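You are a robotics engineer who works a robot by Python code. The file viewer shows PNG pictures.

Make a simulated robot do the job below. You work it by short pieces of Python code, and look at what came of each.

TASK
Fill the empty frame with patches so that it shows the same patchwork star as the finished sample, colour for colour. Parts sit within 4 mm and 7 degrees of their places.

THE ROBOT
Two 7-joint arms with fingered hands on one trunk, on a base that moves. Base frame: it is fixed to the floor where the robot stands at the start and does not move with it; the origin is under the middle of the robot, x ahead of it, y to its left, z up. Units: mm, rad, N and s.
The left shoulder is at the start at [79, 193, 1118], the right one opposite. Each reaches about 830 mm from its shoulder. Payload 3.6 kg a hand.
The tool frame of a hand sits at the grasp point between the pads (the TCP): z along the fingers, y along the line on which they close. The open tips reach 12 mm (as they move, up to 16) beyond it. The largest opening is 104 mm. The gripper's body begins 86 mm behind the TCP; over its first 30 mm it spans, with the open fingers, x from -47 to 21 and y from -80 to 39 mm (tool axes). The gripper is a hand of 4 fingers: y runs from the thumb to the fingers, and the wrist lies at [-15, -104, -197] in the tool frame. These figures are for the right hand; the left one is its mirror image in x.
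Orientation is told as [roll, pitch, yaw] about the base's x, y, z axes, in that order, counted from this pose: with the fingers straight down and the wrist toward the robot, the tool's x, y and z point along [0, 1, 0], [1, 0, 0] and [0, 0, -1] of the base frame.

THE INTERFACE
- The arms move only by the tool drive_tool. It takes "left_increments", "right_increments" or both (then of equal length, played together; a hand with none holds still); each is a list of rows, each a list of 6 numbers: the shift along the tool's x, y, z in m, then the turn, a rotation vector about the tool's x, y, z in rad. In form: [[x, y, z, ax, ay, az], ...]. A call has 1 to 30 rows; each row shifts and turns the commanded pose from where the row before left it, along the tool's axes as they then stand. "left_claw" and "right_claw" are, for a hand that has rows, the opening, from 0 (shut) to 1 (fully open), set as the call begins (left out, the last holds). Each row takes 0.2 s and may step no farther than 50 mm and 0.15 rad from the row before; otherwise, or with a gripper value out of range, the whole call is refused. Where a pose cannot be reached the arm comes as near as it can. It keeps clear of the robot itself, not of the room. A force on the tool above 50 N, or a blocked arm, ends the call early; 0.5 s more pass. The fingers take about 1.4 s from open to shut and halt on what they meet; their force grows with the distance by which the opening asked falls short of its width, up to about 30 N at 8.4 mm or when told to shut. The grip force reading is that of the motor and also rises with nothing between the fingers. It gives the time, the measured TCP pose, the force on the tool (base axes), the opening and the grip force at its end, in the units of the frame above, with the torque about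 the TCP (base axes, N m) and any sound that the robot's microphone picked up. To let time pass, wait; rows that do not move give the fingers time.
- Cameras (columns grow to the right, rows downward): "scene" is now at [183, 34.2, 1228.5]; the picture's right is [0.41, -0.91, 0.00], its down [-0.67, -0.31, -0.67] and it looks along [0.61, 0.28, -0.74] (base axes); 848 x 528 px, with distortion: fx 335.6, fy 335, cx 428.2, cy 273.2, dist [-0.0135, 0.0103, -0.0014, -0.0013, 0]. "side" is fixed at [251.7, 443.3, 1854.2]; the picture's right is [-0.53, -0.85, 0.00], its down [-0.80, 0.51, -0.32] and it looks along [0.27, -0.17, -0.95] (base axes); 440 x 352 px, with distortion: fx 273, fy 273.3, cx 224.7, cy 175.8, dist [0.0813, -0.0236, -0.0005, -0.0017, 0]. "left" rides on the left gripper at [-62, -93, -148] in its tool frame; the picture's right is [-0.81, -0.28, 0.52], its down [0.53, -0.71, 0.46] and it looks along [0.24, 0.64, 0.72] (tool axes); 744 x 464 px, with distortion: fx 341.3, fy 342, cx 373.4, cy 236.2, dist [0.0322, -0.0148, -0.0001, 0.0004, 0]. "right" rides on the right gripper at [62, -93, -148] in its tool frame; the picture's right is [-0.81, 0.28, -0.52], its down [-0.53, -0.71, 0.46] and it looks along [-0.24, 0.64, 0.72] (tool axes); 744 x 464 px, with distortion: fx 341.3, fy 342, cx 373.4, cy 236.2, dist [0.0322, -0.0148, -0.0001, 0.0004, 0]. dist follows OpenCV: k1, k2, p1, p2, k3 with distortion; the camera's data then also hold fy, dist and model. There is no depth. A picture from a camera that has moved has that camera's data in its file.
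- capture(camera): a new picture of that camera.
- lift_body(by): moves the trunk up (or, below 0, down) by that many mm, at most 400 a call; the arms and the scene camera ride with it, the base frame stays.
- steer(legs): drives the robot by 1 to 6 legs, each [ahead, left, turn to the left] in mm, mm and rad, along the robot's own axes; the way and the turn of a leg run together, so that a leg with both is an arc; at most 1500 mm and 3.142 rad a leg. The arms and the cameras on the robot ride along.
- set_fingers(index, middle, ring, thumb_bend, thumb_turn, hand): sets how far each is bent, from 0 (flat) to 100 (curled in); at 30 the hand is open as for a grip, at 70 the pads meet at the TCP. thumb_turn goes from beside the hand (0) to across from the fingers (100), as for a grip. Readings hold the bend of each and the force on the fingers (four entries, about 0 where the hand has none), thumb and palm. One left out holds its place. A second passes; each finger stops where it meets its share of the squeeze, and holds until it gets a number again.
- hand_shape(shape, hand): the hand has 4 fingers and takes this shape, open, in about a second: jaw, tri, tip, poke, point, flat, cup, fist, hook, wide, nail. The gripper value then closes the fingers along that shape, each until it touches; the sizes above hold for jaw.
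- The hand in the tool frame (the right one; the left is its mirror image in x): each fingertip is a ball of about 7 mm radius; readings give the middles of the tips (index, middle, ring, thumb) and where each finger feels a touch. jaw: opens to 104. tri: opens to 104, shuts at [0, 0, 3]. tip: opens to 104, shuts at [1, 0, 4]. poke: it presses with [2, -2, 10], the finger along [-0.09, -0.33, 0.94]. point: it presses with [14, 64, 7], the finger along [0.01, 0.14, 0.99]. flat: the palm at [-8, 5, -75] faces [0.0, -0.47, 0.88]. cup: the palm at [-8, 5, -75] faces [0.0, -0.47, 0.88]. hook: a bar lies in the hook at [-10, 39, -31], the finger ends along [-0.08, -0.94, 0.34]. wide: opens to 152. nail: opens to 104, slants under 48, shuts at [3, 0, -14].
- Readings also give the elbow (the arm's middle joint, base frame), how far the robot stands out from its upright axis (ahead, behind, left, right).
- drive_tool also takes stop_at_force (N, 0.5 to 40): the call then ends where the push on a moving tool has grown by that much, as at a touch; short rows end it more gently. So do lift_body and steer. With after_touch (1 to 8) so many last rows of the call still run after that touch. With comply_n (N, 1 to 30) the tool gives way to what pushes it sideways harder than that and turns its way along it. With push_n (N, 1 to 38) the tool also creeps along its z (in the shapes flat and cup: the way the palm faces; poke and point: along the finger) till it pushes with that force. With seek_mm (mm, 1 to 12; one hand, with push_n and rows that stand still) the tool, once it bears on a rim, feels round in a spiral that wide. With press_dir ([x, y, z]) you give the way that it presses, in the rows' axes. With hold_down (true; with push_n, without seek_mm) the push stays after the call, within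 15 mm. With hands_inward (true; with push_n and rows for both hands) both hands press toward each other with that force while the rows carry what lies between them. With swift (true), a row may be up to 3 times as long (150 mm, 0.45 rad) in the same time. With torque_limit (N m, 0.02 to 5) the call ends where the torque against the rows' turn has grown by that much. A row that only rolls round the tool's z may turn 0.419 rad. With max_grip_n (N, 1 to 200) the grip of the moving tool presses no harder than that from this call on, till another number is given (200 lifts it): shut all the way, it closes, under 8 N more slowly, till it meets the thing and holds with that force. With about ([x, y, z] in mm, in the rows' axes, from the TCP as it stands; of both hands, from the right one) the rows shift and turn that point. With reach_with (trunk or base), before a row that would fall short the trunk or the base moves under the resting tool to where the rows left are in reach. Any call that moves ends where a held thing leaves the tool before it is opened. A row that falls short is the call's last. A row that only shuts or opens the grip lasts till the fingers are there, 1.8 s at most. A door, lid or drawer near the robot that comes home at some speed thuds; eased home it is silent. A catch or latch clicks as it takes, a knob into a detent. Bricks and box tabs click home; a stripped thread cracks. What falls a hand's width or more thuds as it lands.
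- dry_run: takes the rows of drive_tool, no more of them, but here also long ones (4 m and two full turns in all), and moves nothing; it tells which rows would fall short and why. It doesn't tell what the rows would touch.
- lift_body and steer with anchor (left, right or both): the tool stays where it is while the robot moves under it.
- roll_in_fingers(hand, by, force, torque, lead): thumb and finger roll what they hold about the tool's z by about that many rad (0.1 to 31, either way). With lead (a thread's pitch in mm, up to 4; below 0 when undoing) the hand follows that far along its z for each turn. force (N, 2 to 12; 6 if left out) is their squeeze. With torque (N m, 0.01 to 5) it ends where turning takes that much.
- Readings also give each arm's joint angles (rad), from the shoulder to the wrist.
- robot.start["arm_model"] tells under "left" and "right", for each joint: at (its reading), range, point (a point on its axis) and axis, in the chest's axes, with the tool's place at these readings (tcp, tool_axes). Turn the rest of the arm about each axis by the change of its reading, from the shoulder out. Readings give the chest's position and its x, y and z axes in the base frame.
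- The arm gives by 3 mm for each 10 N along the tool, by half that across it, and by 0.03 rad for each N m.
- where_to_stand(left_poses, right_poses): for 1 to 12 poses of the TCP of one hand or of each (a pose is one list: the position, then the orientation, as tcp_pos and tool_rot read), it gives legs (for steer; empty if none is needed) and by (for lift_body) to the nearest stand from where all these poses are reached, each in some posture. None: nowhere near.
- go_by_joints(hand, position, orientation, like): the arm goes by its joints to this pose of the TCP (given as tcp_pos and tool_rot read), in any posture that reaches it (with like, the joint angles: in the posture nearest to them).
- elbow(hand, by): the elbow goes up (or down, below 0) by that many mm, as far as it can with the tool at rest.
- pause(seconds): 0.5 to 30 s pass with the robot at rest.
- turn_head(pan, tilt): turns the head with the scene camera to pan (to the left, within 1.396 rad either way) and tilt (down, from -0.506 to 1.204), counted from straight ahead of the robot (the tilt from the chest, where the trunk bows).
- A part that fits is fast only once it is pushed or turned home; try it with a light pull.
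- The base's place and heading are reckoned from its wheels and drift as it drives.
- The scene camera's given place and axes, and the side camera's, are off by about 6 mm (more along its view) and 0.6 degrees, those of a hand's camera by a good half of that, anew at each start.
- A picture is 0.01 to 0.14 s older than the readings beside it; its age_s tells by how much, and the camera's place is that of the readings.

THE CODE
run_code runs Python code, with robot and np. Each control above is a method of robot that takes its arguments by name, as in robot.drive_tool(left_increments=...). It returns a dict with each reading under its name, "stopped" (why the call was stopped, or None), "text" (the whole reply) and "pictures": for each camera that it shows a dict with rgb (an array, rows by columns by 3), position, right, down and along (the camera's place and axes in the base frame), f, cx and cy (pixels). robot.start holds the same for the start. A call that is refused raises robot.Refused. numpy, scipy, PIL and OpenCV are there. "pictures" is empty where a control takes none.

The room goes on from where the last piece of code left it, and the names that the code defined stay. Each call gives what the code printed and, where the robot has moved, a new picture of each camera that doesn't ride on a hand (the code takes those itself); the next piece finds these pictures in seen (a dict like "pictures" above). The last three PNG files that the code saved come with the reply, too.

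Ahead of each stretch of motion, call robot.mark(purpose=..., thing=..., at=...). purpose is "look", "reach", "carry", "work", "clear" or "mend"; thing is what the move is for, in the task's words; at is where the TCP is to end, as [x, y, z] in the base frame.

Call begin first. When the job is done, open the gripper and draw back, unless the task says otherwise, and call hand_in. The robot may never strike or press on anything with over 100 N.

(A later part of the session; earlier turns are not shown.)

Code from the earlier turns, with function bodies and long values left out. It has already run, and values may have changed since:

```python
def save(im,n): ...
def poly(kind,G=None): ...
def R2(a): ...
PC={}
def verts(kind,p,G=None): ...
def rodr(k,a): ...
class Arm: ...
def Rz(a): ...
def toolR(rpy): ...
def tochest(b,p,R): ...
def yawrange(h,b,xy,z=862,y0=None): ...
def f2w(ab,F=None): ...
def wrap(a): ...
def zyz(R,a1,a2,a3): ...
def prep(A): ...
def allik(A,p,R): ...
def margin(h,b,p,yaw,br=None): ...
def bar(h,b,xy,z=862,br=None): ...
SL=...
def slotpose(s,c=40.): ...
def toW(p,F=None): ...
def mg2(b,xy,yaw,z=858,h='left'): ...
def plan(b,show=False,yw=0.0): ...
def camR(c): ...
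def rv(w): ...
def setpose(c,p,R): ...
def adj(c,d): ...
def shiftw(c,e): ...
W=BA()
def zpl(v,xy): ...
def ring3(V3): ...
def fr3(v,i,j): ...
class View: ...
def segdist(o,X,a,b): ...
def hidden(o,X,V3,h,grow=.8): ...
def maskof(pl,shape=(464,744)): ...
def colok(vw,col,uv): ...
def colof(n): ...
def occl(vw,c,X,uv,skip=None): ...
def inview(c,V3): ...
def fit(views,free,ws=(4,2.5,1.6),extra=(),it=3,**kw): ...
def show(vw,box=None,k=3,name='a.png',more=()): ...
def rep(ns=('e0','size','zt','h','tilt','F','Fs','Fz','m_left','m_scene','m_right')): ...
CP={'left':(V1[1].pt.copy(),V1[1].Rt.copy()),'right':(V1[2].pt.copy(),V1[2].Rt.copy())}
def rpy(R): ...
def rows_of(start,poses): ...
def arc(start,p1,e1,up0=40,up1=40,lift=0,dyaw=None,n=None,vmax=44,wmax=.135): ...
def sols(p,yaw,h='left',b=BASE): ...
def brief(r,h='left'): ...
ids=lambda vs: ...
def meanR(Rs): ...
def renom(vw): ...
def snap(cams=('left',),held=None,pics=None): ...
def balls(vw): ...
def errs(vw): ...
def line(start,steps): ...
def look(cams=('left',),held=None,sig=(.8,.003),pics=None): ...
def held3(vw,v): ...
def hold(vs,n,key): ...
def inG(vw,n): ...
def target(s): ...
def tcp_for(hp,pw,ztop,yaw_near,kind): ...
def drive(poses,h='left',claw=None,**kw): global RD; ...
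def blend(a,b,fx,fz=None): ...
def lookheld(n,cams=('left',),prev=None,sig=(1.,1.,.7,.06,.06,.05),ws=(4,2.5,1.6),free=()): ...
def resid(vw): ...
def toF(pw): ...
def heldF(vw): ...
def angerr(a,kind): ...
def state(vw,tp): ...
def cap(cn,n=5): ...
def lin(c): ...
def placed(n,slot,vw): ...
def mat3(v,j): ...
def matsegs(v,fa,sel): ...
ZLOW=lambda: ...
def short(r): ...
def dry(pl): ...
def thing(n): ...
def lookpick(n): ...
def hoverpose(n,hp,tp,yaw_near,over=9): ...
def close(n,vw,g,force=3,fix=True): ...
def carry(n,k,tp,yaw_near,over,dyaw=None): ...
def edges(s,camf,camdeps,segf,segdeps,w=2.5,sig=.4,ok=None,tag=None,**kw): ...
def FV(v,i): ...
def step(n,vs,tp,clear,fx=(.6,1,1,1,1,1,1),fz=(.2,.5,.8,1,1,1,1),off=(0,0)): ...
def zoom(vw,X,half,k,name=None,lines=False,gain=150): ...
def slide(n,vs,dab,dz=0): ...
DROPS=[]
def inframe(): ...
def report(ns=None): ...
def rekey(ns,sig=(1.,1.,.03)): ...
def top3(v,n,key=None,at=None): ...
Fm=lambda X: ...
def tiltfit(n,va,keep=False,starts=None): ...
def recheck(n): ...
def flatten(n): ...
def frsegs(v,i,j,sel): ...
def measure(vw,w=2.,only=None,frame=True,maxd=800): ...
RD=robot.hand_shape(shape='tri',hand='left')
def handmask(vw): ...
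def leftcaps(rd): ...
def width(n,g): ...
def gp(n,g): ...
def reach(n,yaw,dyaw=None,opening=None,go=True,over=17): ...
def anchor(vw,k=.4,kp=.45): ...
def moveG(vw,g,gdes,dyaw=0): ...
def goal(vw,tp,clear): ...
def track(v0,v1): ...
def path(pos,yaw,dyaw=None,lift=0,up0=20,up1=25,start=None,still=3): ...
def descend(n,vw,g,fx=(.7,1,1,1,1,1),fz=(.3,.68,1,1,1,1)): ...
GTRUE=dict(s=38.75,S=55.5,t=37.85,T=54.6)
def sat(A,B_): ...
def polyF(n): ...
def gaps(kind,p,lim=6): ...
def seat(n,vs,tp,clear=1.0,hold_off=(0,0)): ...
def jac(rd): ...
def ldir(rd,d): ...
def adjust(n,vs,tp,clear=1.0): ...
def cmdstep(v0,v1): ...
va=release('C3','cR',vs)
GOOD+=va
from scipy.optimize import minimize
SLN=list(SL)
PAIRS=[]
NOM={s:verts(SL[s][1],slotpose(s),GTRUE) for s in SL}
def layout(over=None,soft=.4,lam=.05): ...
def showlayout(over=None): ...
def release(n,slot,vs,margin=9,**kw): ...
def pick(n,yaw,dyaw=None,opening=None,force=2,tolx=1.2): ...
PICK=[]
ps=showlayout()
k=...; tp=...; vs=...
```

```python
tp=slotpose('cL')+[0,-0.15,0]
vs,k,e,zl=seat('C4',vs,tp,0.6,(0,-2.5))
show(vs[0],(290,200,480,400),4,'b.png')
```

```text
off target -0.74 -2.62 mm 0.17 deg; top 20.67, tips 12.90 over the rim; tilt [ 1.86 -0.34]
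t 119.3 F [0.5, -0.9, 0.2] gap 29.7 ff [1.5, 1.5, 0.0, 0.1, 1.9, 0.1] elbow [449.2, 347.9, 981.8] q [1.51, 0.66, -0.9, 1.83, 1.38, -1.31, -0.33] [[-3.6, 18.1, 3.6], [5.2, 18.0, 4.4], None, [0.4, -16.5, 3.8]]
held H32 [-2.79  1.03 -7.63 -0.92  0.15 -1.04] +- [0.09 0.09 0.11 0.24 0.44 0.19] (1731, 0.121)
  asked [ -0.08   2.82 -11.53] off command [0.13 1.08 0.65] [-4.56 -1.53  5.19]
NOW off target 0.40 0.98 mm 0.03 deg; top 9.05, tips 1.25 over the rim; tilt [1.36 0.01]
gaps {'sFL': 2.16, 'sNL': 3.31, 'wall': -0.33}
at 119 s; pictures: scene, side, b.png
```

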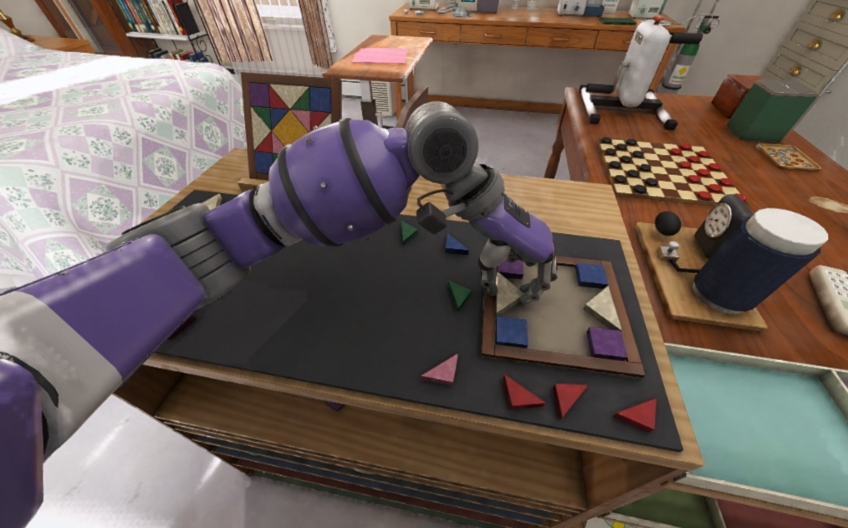

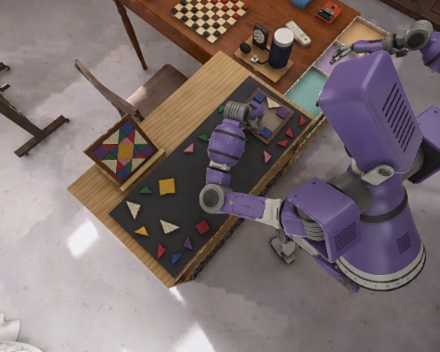

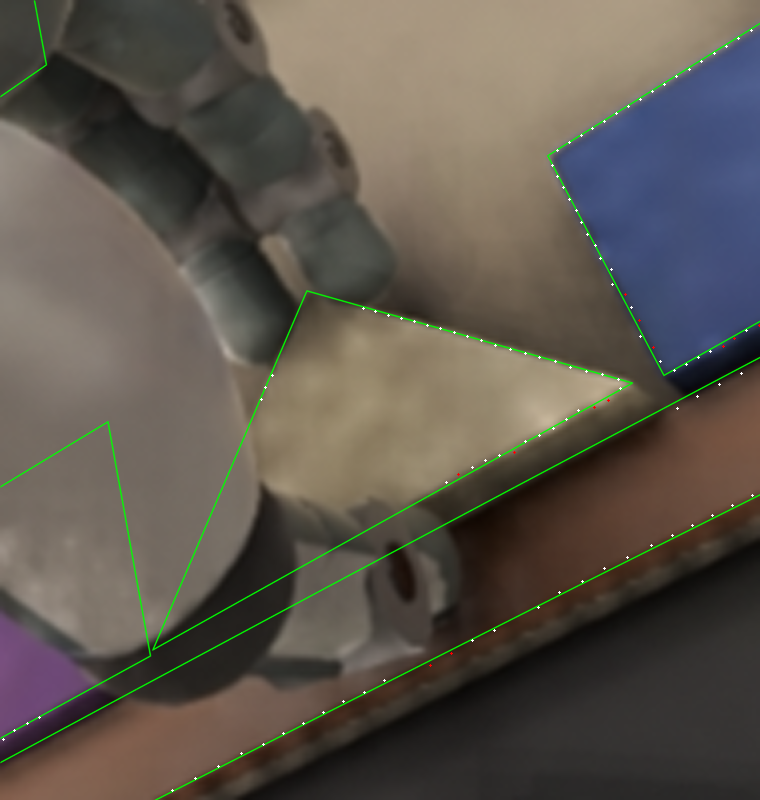

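```python
vs,k,e,zl,gs=adjust('C4',vs,tp,0.7)
```

```text
off target 0.40 0.98 mm 0.03 deg; top 9.05, tips 1.25 over the rim; tilt [1.36 0.01]
t 120.2 F [-0.7, -0.1, 0.6] gap 29.7 ff [1.3, 1.4, 0.0, 0.0, 2.0, 0.0] elbow [449.2, 347.9, 981.8] q [1.51, 0.66, -0.9, 1.83, 1.38, -1.31, -0.33] [[-4.0, 18.1, 4.5], [4.6, 17.9, 4.7], None, [0.2, -17.0, 3.8]]
held H33 [-2.8   1.04 -7.61 -0.94 -0.01 -1.02] +- [0.1  0.09 0.11 0.24 0.44 0.19] (1730, 0.118)
  asked [ 0.01 -0.46 -0.19] off command [0.04 1.02 0.62] [-2.78 -0.77  2.84]
NOW off target 0.38 0.96 mm 0.05 deg; top 9.13, tips 1.32 over the rim; tilt [1.38 0.16]
gaps {'sFL': 2.18, 'sNL': 3.29, 'wall': -0.33}
at 120 s; pictures: scene, side
```

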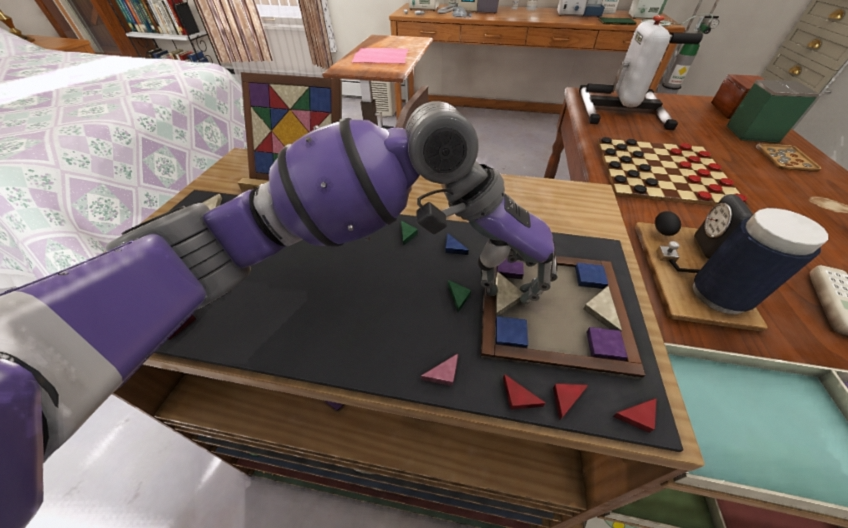

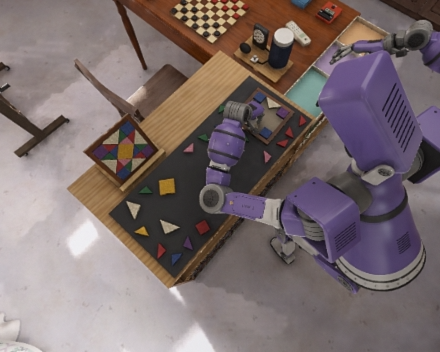

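```python
vs,k,e=slide('C4',vs,(-0.2,-0.9),-0.4);anchor(vs[0],.3,.35)
gs=gaps('T',heldF(vs[0])[0]);print(gs)
if gs['wall']>-0.1 and gs['wall']<1.6: va=release('C4','cL',vs)
```

```text
t 121.3 F [0.1, 0.9, 0.1] gap 29.7 ff [1.3, 1.5, 0.1, 0.0, 1.9, 0.0] elbow [448.3, 343.8, 984.6] q [1.52, 0.65, -0.9, 1.83, 1.37, -1.31, -0.33] [[-4.5, 17.5, 3.6], [5.2, 18.2, 3.9], None, [0.2, -17.0, 4.1]]
held H34 [-2.89  0.95 -7.59 -1.22 -0.33 -0.88] +- [0.1  0.09 0.11 0.24 0.44 0.19] (1726, 0.119)
  asked [ 0.1  -0.92 -0.4 ] off command [0.4  0.59 0.84] [-1.78 -0.7   1.97]
NOW off target 0.42 -0.04 mm 0.18 deg; top 9.19, tips 1.35 over the rim; tilt [1.65 0.49]
{'sFL': 2.17, 'sNL': 3.27, 'wall': 0.58}
t 123.6 F [0.1, 0.1, -0.5] gap 40.9 ff [0.0, 0.0, 0.0, 0.0, 0.0, 0.1] elbow [454.9, 346.1, 995.3] q [1.56, 0.65, -0.88, 1.84, 1.4, -1.35, -0.3]
(1779, 0.104)
drop moved it [-0.26  0.27] hand axes [-0.28 -0.25] -0.6 deg sd [0.07 0.06 0.14]
Ps1 sFL off 0.78 0.90 mm 0.2 deg | Bs1 sNL off -0.38 -0.26 mm 1.5 deg | C4 cL off 0.17 0.08 mm -0.4 deg | 
C4 score 96/115 raised -0.00 +-0.09 tilt [-0.03  0.12] +- [0.32 0.22]
at 124 s; pictures: scene, side, a.png
```

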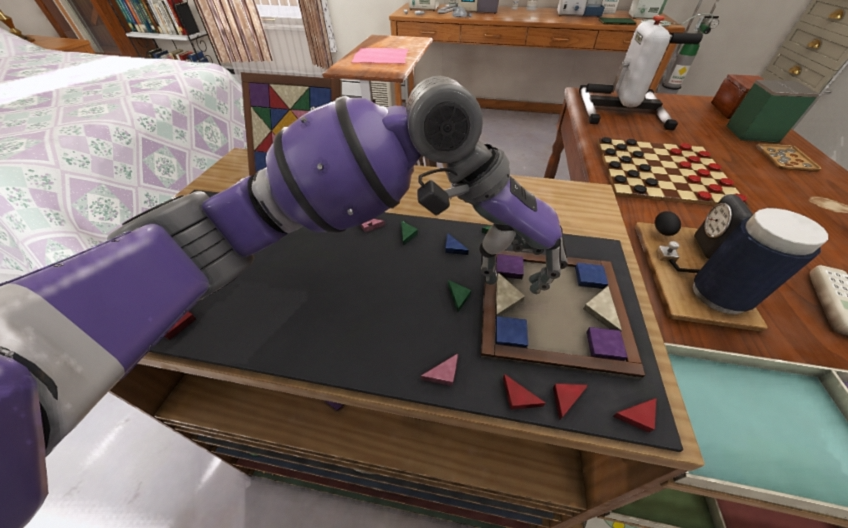

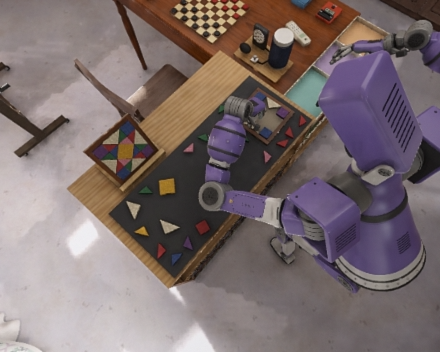

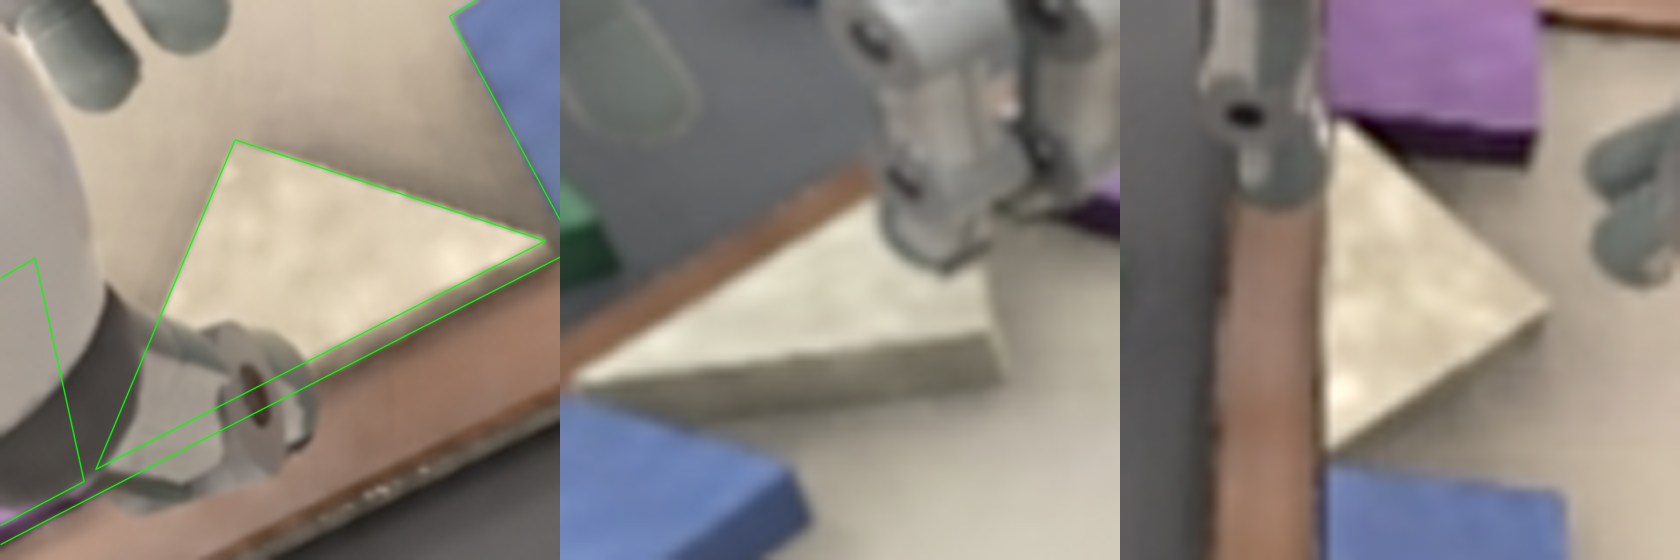

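```python
for n in PC: print(n,PC[n]['kind'],np.round(W.v[PC[n]['key']][:2],1),round(np.degrees(W.v[PC[n]['key']][2]),1),PC[n].get('slot'))
```

```text
C1 T [613.8 614.2] -92.9 None
C2 T [486.5 539.2] 126.9 None
C3 T [705.7 -75.8] 110.2 cR
C4 T [664.3  50.9] -71.8 cL
Y S [623.9 471.5] 67.2 None
G1 t [651.  546.7] -33.0 None
G2 t [727.  247.8] -55.5 None
G3 t [802.5 110.6] 2.5 None
G4 t [640.4 112.5] -49.5 None
K1 t [715.5 320.5] -167.1 None
K2 t [522.1  79.1] -119.4 None
B1 t [732.3 162.8] 155.2 None
B2 t [378.3 568.3] 18.9 None
R1 t [427.4 599.4] -121.4 None
R2 t [535.7 -10.1] 167.2 None
R3 t [559.8 -58.8] 70.1 None
R4 t [ 575.8 -134.7] -134.8 None
Ps1 s [723.6  64.7] 108.8 sFL
Ps2 s [648.6 -87.3] 18.9 sNR
Bs1 s [609.1  24.9] 20.1 sNL
Bs2 s [761.6 -50.3] 18.7 sFR
xY t [522.1 625. ] -47.0 None
xP t [396.7 507.9] 79.6 None
xR s [418.5 435.1] 88.4 None
at 124 s; pictures: none, as the robot has not moved
```

```python
vs,k=pick('C1',np.radians(87))
```

```text
27 every row is in reach
t 129.0 F [-0.2, -0.1, 0.4] gap 49.1 ff [0.0, 0.1, 0.0, 0.0, 0.0, 0.1] elbow [311.7, 460.6, 1057.2] q [1.3, 1.27, -0.63, 1.4, 0.69, -1.59, 1.43] [[-9.5, 31.5, 4.1], [8.2, 33.4, 3.3], [25.1, -6.6, -55.4], [-0.3, -33.1, 2.4]]
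C1 in hand axes [  6.94   4.13 -25.09] turn 179.5 (220, 0.131) sd [0.05 0.05 0.11]
true-cmd [ 4.32 -0.15  1.27] [ 2.88 -0.72  1.87] | true-read [ 1.32 -1.   -1.24] [ 3.88 -1.72  2.58] | true-cam [-0.35 -1.79 -1.15] [3.32 2.08 2.98]
t 130.3 F [-0.6, 0.1, -0.7] gap 49.1 ff [0.0, 0.0, 0.0, 0.0, 0.0, 0.2] elbow [305.9, 459.8, 1051.7] q [1.26, 1.27, -0.63, 1.4, 0.69, -1.56, 1.46]
C1 in hand axes [ 6.98  0.83 -8.21] turn 179.6 (209, 0.142) sd [0.04 0.04 0.09]
  asked [ -1.64  -0.06 -17.57] off command [0.71 0.17 1.41] [0.94 0.2  1.51]
  miss [-0.15  0.63 -1.41]
t 131.2 F [-0.5, -1.0, 0.4] gap 49.1 ff [0.1, 0.0, 0.0, 0.0, 0.1, 0.1] elbow [305.9, 459.8, 1051.7] q [1.26, 1.27, -0.63, 1.4, 0.69, -1.55, 1.46]
C1 in hand axes [ 7.12  0.87 -7.2 ] turn 179.6 (209, 0.141) sd [0.04 0.04 0.09]
  asked [-0.26 -0.03 -0.63] off command [0.68 0.04 0.4 ] [ 0.36 -0.01  0.9 ]
  miss [-0.01  0.67 -0.4 ]
t 132.3 F [-0.8, 0.1, 0.1] gap 36.8 ff [0.7, 0.8, 0.1, 0.0, 1.7, 0.1] elbow [305.9, 459.8, 1051.7] q [1.26, 1.27, -0.63, 1.4, 0.69, -1.55, 1.46] [[-8.6, 26.3, 4.0], [8.0, 26.3, 4.1], [25.4, -7.4, -57.7], [-0.3, -26.1, 2.7]] [[-8.4, 20.0, 3.9], [8.5, 20.2, 3.9], None, [1.2, -19.0, 3.5]]
held H35 [  6.78   0.45  -7.21  -0.12   0.21 179.43] +- [0.22 0.16 0.25 0.45 0.43 0.36] (196, 0.143)
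at 132 s; pictures: scene, side, b.png
```

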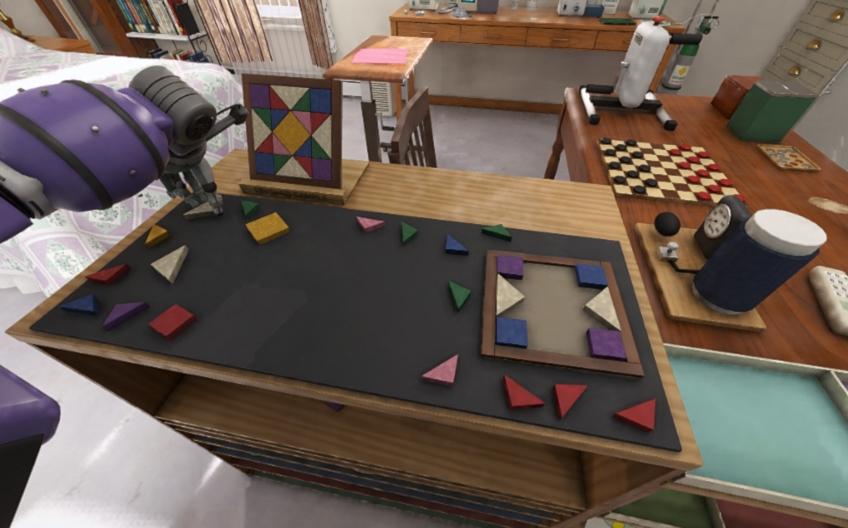

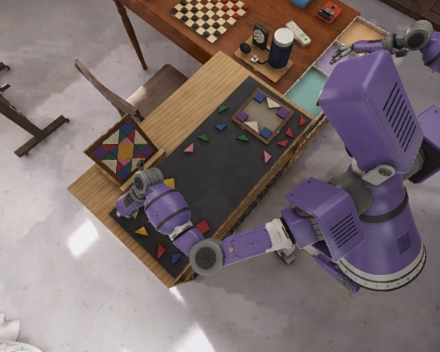

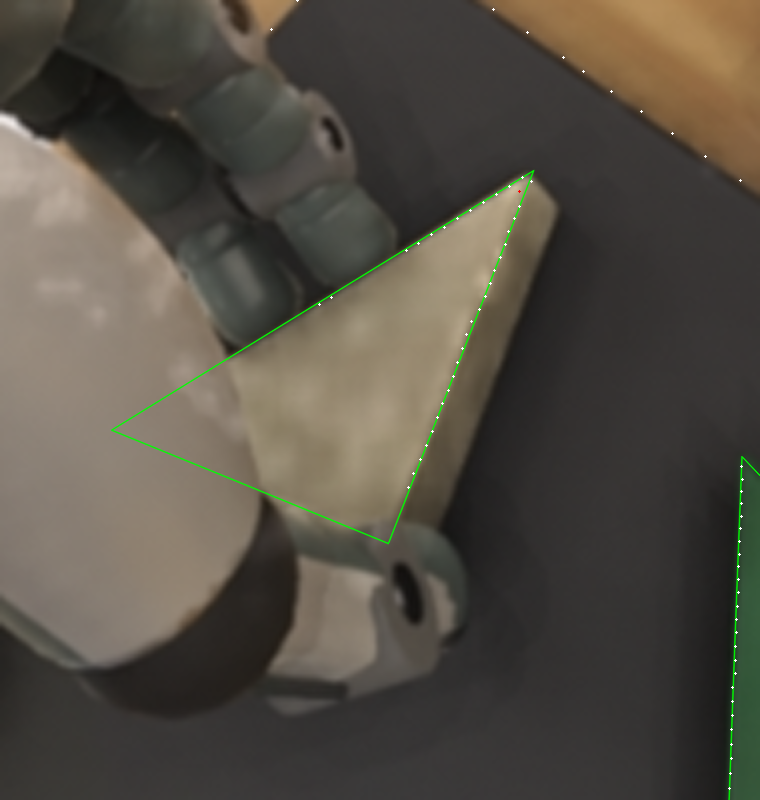

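```python
tp=slotpose('cF')+[-0.2,0.1,0];print(gaps('T',tp))
vs,k=carry('C1',k,tp+[-3,0,0],np.radians(18),12)
if vs: state(vs[0],tp);anchor(vs[0]);show(vs[0],(290,200,480,400),4,'b.png')
```

```text
{'sFL': 2.87, 'sFR': 2.37, 'wall': 0.71}
22 every row is in reach
t 136.9 F [0.2, 0.0, -0.3] gap 38.0 ff [1.0, 0.9, 0.0, 0.0, 1.9, 0.0] elbow [525.7, 245.5, 1028.1] q [1.8, 0.3, -1.29, 1.71, 0.62, -1.76, 1.47] [[-8.8, 20.1, 3.8], [9.3, 19.5, 4.1], None, [1.4, -18.7, 4.7]]
held H36 [  7.47   0.66  -7.33  -0.07   0.05 179.32] +- [0.23 0.19 0.31 0.73 0.73 0.62] (1481, 0.096)
off target -5.44 -2.40 mm -0.36 deg; top 20.23, tips 12.11 over the rim; tilt [-0.01  0.07]
at 137 s; pictures: scene, side, b.png
```

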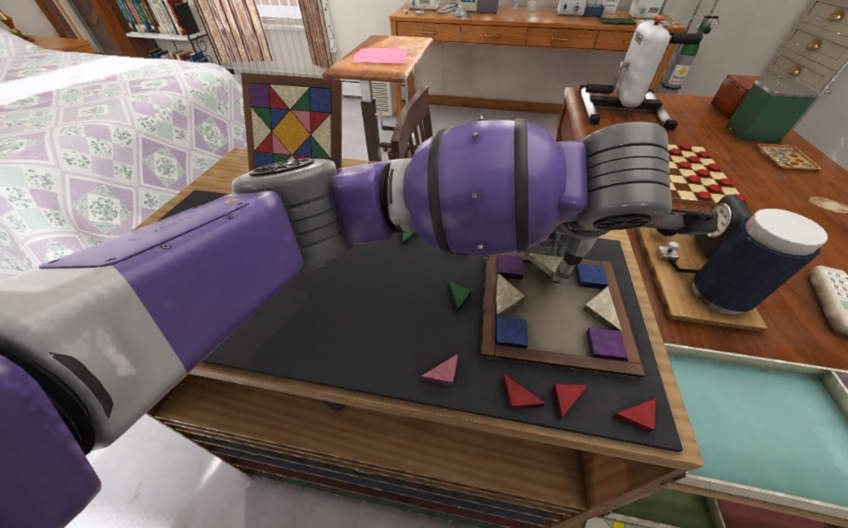

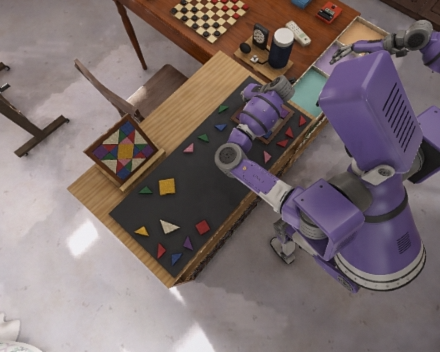

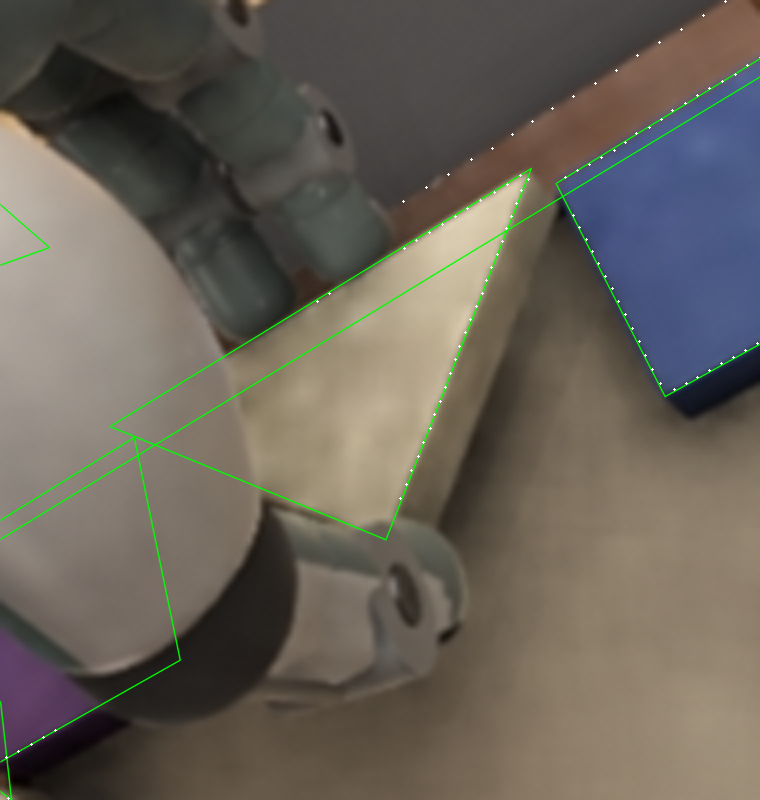

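```python
vs,k,e,zl=seat('C1',vs,tp,0.8,(-2.5,0))
show(vs[0],(290,200,480,400),4,'b.png')
```

```text
off target -5.44 -2.40 mm -0.36 deg; top 20.23, tips 12.11 over the rim; tilt [-0.01  0.07]
t 138.4 F [0.4, -0.1, 0.8] gap 38.8 ff [1.0, 1.1, 0.1, 0.0, 1.9, 0.0] elbow [520.1, 249.8, 1021.6] q [1.78, 0.31, -1.3, 1.7, 0.6, -1.73, 1.46] [[-8.7, 19.5, 3.8], [9.6, 21.1, 5.2], None, [1.0, -18.7, 4.2]]
held H37 [  7.5    0.76  -7.41   0.36   0.03 179.56] +- [0.24 0.19 0.31 0.76 0.73 0.63] (1432, 0.096)
  asked [  3.21   2.11 -11.25] off command [-1.74 -0.01 -1.32] [-0.65  0.27 -2.13]
NOW off target -1.63 0.65 mm -0.10 deg; top 7.52, tips -0.51 over the rim; tilt [ 0.03 -0.32]
gaps {'sFL': 2.25, 'sFR': 3.0, 'wall': 2.28}
at 138 s; pictures: scene, side, b.png
```

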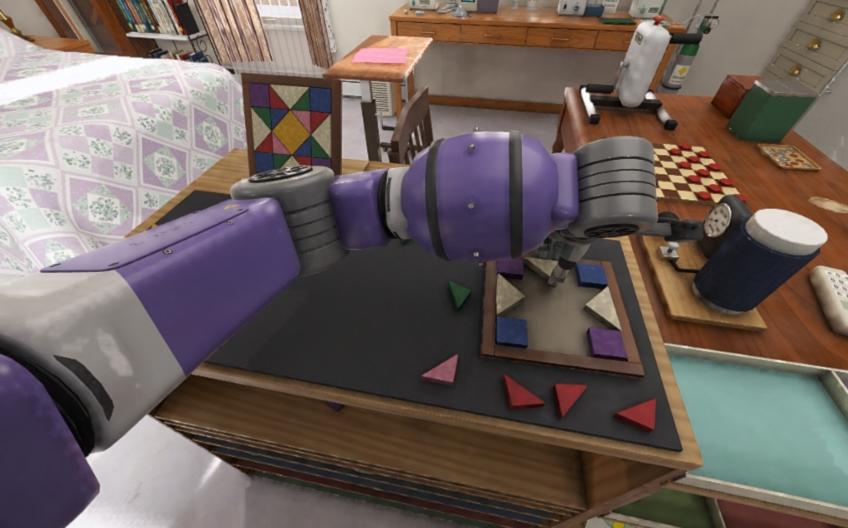

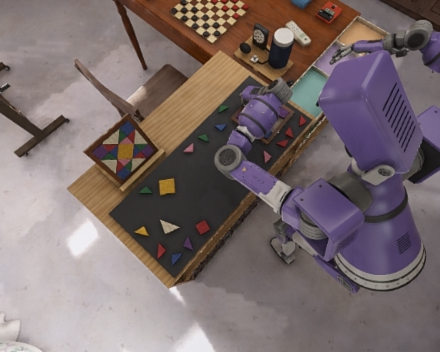

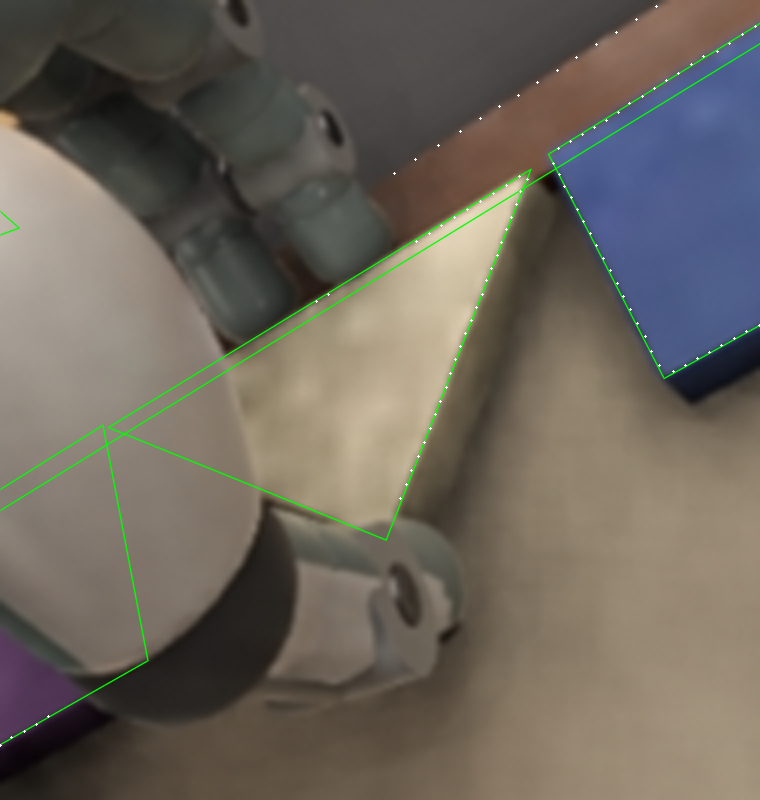

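```python
vs,k,e,zl,gs=adjust('C1',vs,tp,0.9)
if 0<gs['wall']<1.4 and abs(e[1])<1.0 and zl>0: va=release('C1','cF',vs)
```

```text
off target -1.63 0.65 mm -0.10 deg; top 7.52, tips -0.51 over the rim; tilt [ 0.03 -0.32]
t 139.3 F [-0.4, 0.3, -0.4] gap 38.8 ff [1.0, 1.0, 0.0, 0.1, 1.8, 0.0] elbow [520.2, 249.3, 1022.7] q [1.78, 0.31, -1.3, 1.69, 0.6, -1.73, 1.46] [[-8.7, 19.9, 4.2], [8.6, 19.8, 4.1], None, [1.0, -19.4, 3.8]]
held H38 [  7.5    0.8   -7.47   0.01  -0.26 179.3 ] +- [0.24 0.18 0.3  0.76 0.74 0.64] (1429, 0.101)
  asked [ 0.8  -0.1   0.69] off command [-0.37 -0.38 -1.4 ] [-0.65  0.32 -1.54]
NOW off target -0.47 -0.22 mm -0.37 deg; top 7.47, tips -0.50 over the rim; tilt [-0.25  0.04]
gaps {'sFL': 3.17, 'sFR': 2.07, 'wall': 0.94}
at 139 s; pictures: scene, side
```

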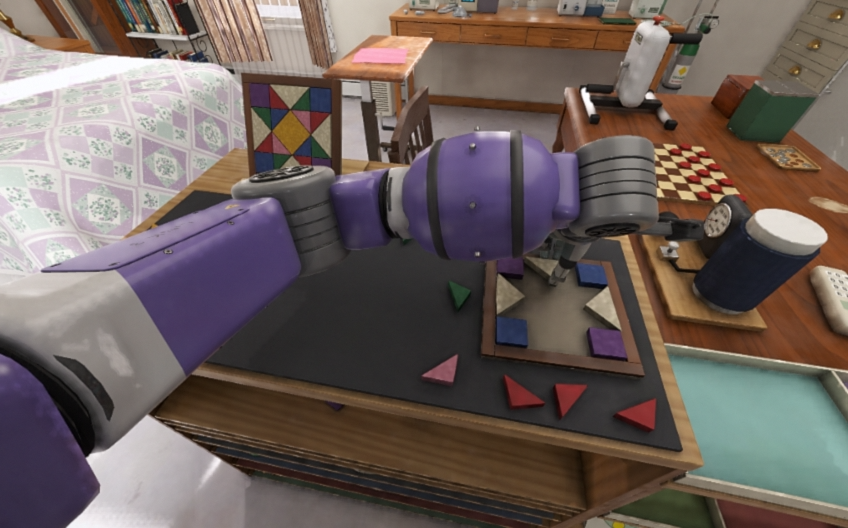

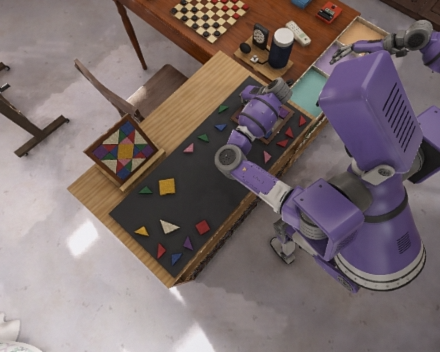

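```python
va=release('C1','cF',vs)
```

```text
t 141.6 F [0.5, -0.5, -0.1] gap 47.8 ff [0.0, 0.0, 0.0, 0.0, 0.1, 0.0] elbow [525.7, 249.4, 1035.4] q [1.83, 0.31, -1.28, 1.71, 0.65, -1.77, 1.46]
(1559, 0.098)
drop moved it [-0.35  0.42] hand axes [-0.35  0.42] 0.4 deg sd [0.08 0.09 0.14]
Ps1 sFL off 0.68 0.68 mm 0.1 deg | Bs2 sFR off 0.13 -0.22 mm 0.2 deg | C1 cF off -1.03 0.30 mm 0.0 deg | 
C1 score 90/98 raised 0.02 +-0.20 tilt [-0.09 -0.25] +- [0.51 0.44]
at 142 s; pictures: scene, side, a.png
```

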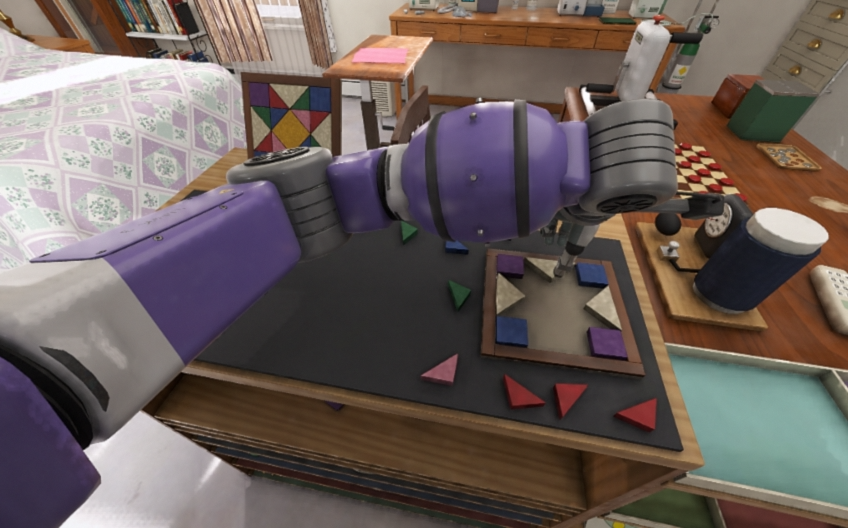

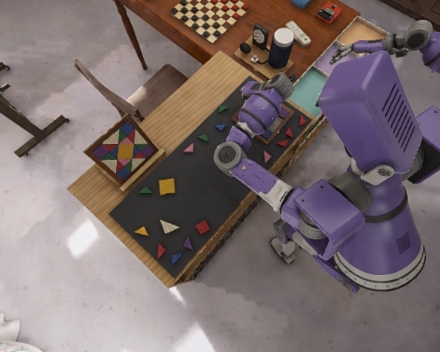

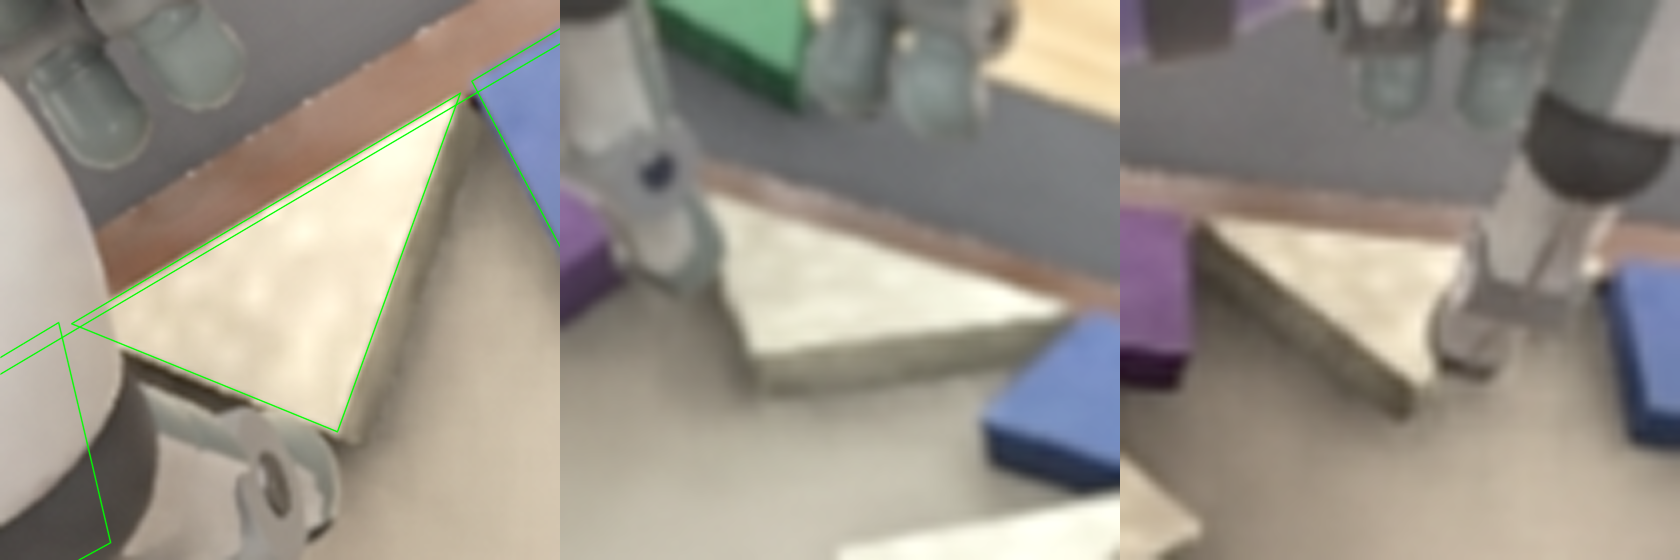

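```python
vs,k=pick('C2',np.radians(126))
```

```text
21 every row is in reach
t 145.8 F [-0.1, -0.2, 0.3] gap 45.3 ff [0.0, 0.0, 0.1, 0.0, 0.0, 0.0] elbow [250.9, 476.6, 1113.1] q [2.29, 1.56, -1.87, 1.81, 1.09, -1.92, 2.36] [[-8.1, 29.4, 4.1], [9.1, 28.6, 4.1], [25.1, -6.8, -54.5], [-0.4, -30.4, 2.9]]
C2 in hand axes [ -3.14   3.21 -24.52] turn 0.2 (187, 0.12) sd [0.09 0.13 0.1 ]
true-cmd [1.93 1.51 0.75] [-6.66 -2.65 -2.26] | true-read [ 1.87 -0.83  0.43] [ 0.34  1.35 -0.31] | true-cam [ 0.67 -1.89 -0.95] [2.42 2.31 2.11]
t 147.1 F [0.2, -0.2, 0.3] gap 45.3 ff [0.0, 0.0, 0.0, 0.0, 0.1, 0.1] elbow [249.5, 476.0, 1111.7] q [2.25, 1.56, -1.88, 1.81, 1.09, -1.88, 2.39]
C2 in hand axes [-1.91  1.74 -7.51] turn 0.1 (190, 0.146) sd [0.08 0.11 0.09]
  asked [ -1.13  -0.98 -17.34] off command [1.72 0.12 0.73] [-2.9  -2.04 -0.23]
  miss [ 1.02  1.54 -0.71]
t 148.4 F [-0.3, -0.1, -0.9] gap 31.1 ff [0.3, 1.2, 0.1, 0.0, 1.6, 0.0] elbow [249.5, 476.0, 1111.7] q [2.26, 1.56, -1.88, 1.81, 1.09, -1.88, 2.39] [[-7.6, 22.9, 3.7], [8.9, 22.6, 4.3], [25.2, -6.9, -56.4], [-1.5, -22.3, 3.3]] [[-4.3, 18.8, 5.4], [4.9, 17.5, 4.5], None, [0.1, -16.0, 3.8]]
held H39 [-3.39  0.8  -7.53  0.04  0.02 -0.86] +- [0.17 0.11 0.24 0.4  0.4  0.24] (173, 0.112)
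at 148 s; pictures: scene, side, b.png
```

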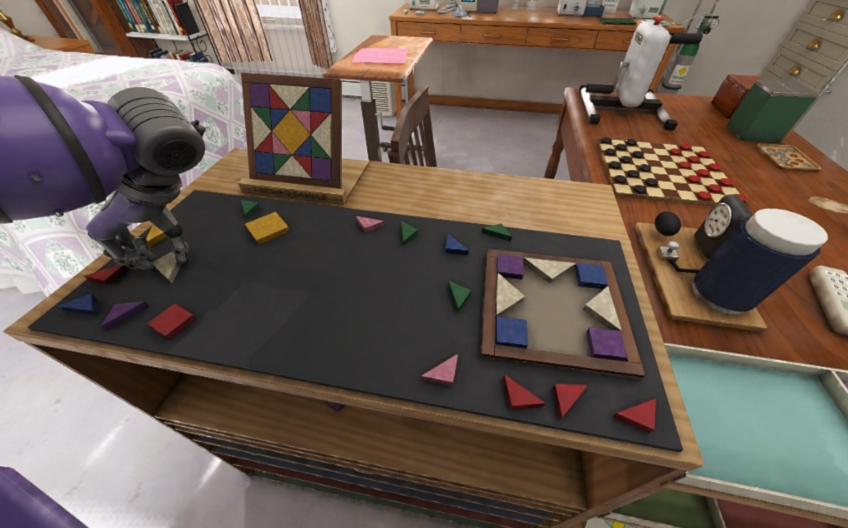

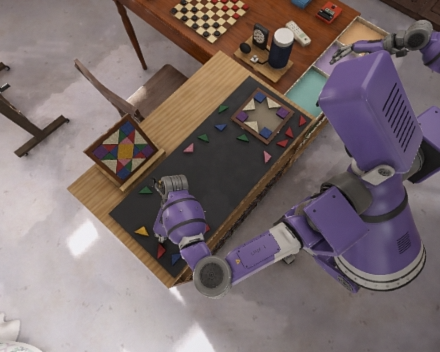

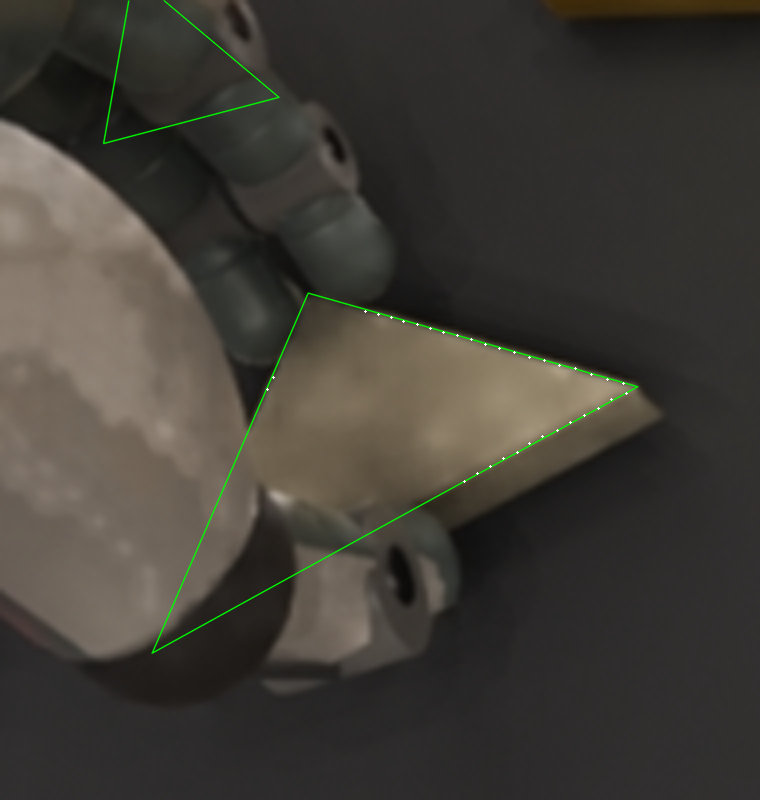

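```python
tp=slotpose('cN')+[0.1,0.2,0];print(gaps('T',tp))
vs,k=carry('C2',k,tp+[3,0,0],np.radians(18),12)
if vs: state(vs[0],tp);anchor(vs[0]);show(vs[0],(290,200,480,400),4,'b.png')
```

```text
{'sNR': 1.9, 'sNL': 1.06, 'wall': 0.61}
22 every row is in reach
t 153.0 F [-0.4, -0.1, 0.1] gap 30.8 ff [0.6, 1.0, 0.1, 0.1, 1.5, 0.0] elbow [536.8, 220.6, 1175.0] q [2.35, 0.22, -1.89, 2.05, 1.09, -1.58, 2.17] [[-3.9, 18.3, 5.2], [5.3, 18.1, 4.6], None, [-0.1, -16.1, 4.8]]
held H40 [-2.72  0.46 -7.85  2.44  1.87 -1.01] +- [0.25 0.14 0.36 0.67 0.71 0.25] (1405, 0.1)
off target 1.29 -1.25 mm -0.26 deg; top 19.23, tips 11.65 over the rim; tilt [ 1.84 -2.12]
at 153 s; pictures: scene, side, b.png
```

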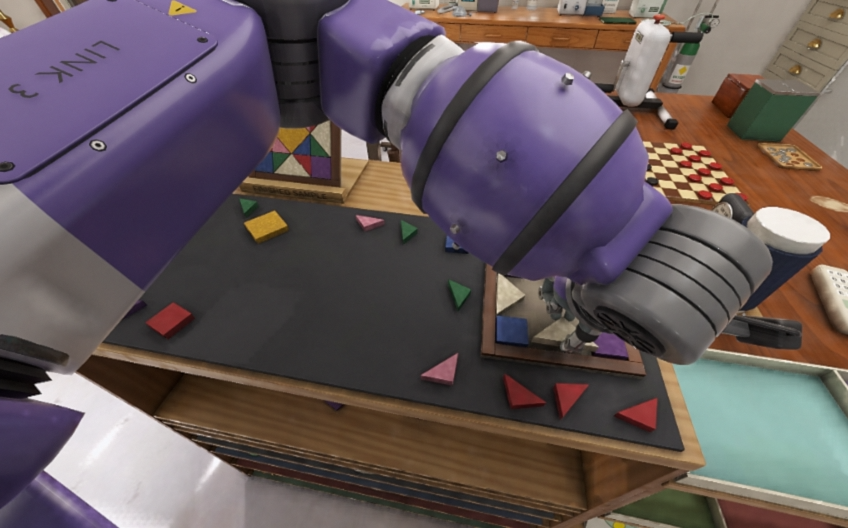

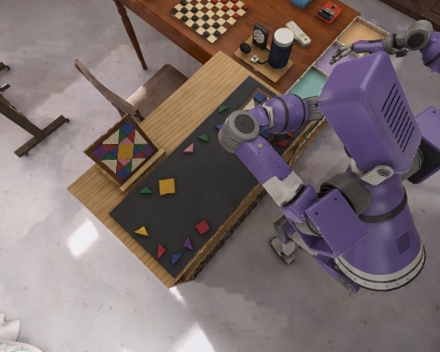

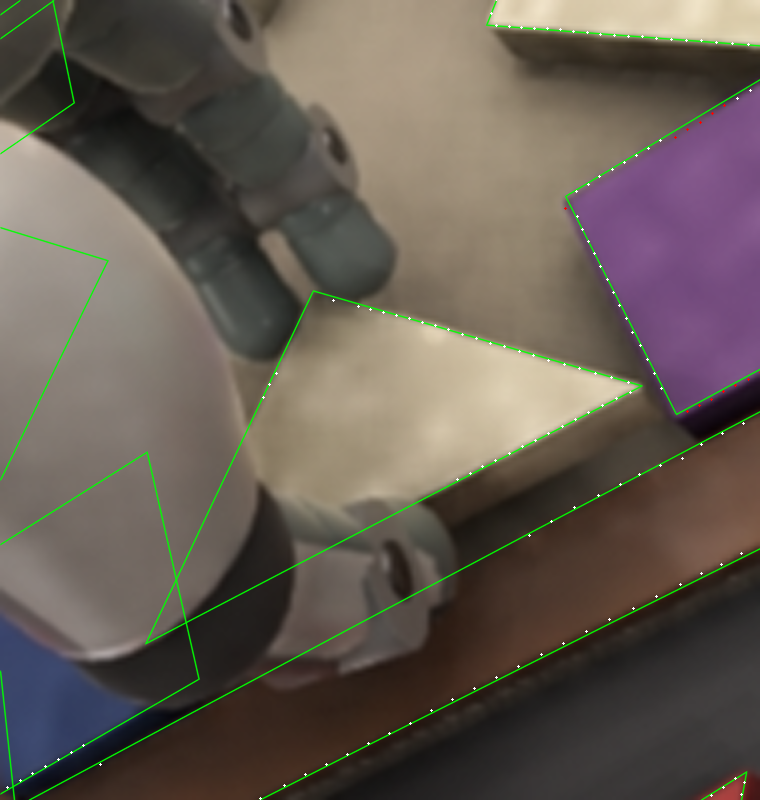

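```python
report()
for b in (-.6,-.3,0,.3):
  for a in (0.1,2.5): print(a,b,gaps('T',slotpose('cN')+[a,b,0]))
print(GTRUE, verts('T',slotpose('cN'),GTRUE), polyF('Bs1'),polyF('Ps2'),polyF('C3'))
print(Fm(held3(vs[0],W.v)))
```

```text
C1 cF off -1.03 0.30 mm 0.0 deg | C3 cR off -1.08 0.15 mm 1.5 deg | C4 cL off 0.17 0.08 mm -0.4 deg | Ps1 sFL off 0.68 0.68 mm 0.1 deg | Ps2 sNR off 1.22 0.82 mm 0.3 deg | Bs1 sNL off -0.38 -0.26 mm 1.5 deg | Bs2 sFR off 0.13 -0.22 mm 0.2 deg | 
0.1 -0.6 {'sNR': 1.33, 'sNL': 1.86, 'wall': 0.61}
2.5 -0.6 {'sNR': 0.69, 'sNL': 1.92, 'wall': 3.01}
0.1 -0.3 {'sNR': 1.54, 'sNL': 1.56, 'wall': 0.61}
2.5 -0.3 {'sNR': 0.99, 'sNL': 1.62, 'wall': 3.01}
0.1 0 {'sNR': 1.76, 'sNL': 1.26, 'wall': 0.61}
2.5 0 {'sNR': 1.29, 'sNL': 1.32, 'wall': 3.01}
0.1 0.3 {'sNR': 1.97, 'sNL': 0.96, 'wall': 0.61}
2.5 0.3 {'sNR': 1.59, 'sNL': 1.02, 'wall': 3.01}
{'s': 38.75, 'S': 55.5, 't': 37.85, 'T': 54.6} [[-40.93   0.  ]
 [-79.54  38.61]
 [-79.54 -38.61]] [[-41.51  79.61]
 [-80.24  78.61]
 [-79.24  39.88]
 [-40.51  40.88]] [[-39.49 -39.71]
 [-78.24 -39.9 ]
 [-78.06 -78.65]
 [-39.31 -78.46]] [[ -1.76 -40.79]
 [-39.33 -80.41]
 [ 37.86 -78.36]]
[[-39.51  -1.17  18.41]
 [-77.94  37.65  21.09]
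 [-78.38 -39.64  18.19]]
at 153 s; pictures: none, as the robot has not moved
```

```python
tp=slotpose('cN')+[0.0,-0.1,0]
vs,k,e,zl=seat('C2',vs,tp,0.6,(1.8,0))
show(vs[0],(290,200,480,400),4,'b.png')
```

```text
off target 1.39 -0.95 mm -0.26 deg; top 19.23, tips 11.65 over the rim; tilt [ 1.84 -2.12]
t 154.5 F [0.5, 0.6, -0.1] gap 30.7 ff [0.8, 1.2, 0.0, 0.0, 1.4, 0.0] elbow [537.9, 217.9, 1167.8] q [2.33, 0.21, -1.91, 2.06, 1.06, -1.58, 2.19] [[-4.6, 19.0, 4.7], [5.3, 17.4, 4.6], None, [-0.1, -15.6, 4.6]]
held H41 [-2.52  0.31 -7.88  2.69  1.99 -0.69] +- [0.26 0.15 0.38 0.66 0.67 0.27] (1322, 0.107)
  asked [ -2.72  -0.42 -11.24] off command [-1.17  0.19  0.31] [-3.79 -0.97 -1.59]
NOW off target -0.84 0.41 mm 0.06 deg; top 8.46, tips 0.91 over the rim; tilt [ 1.94 -2.33]
gaps {'sNR': 2.6, 'sNL': 1.51, 'wall': -0.36}
at 155 s; pictures: scene, side, b.png
```

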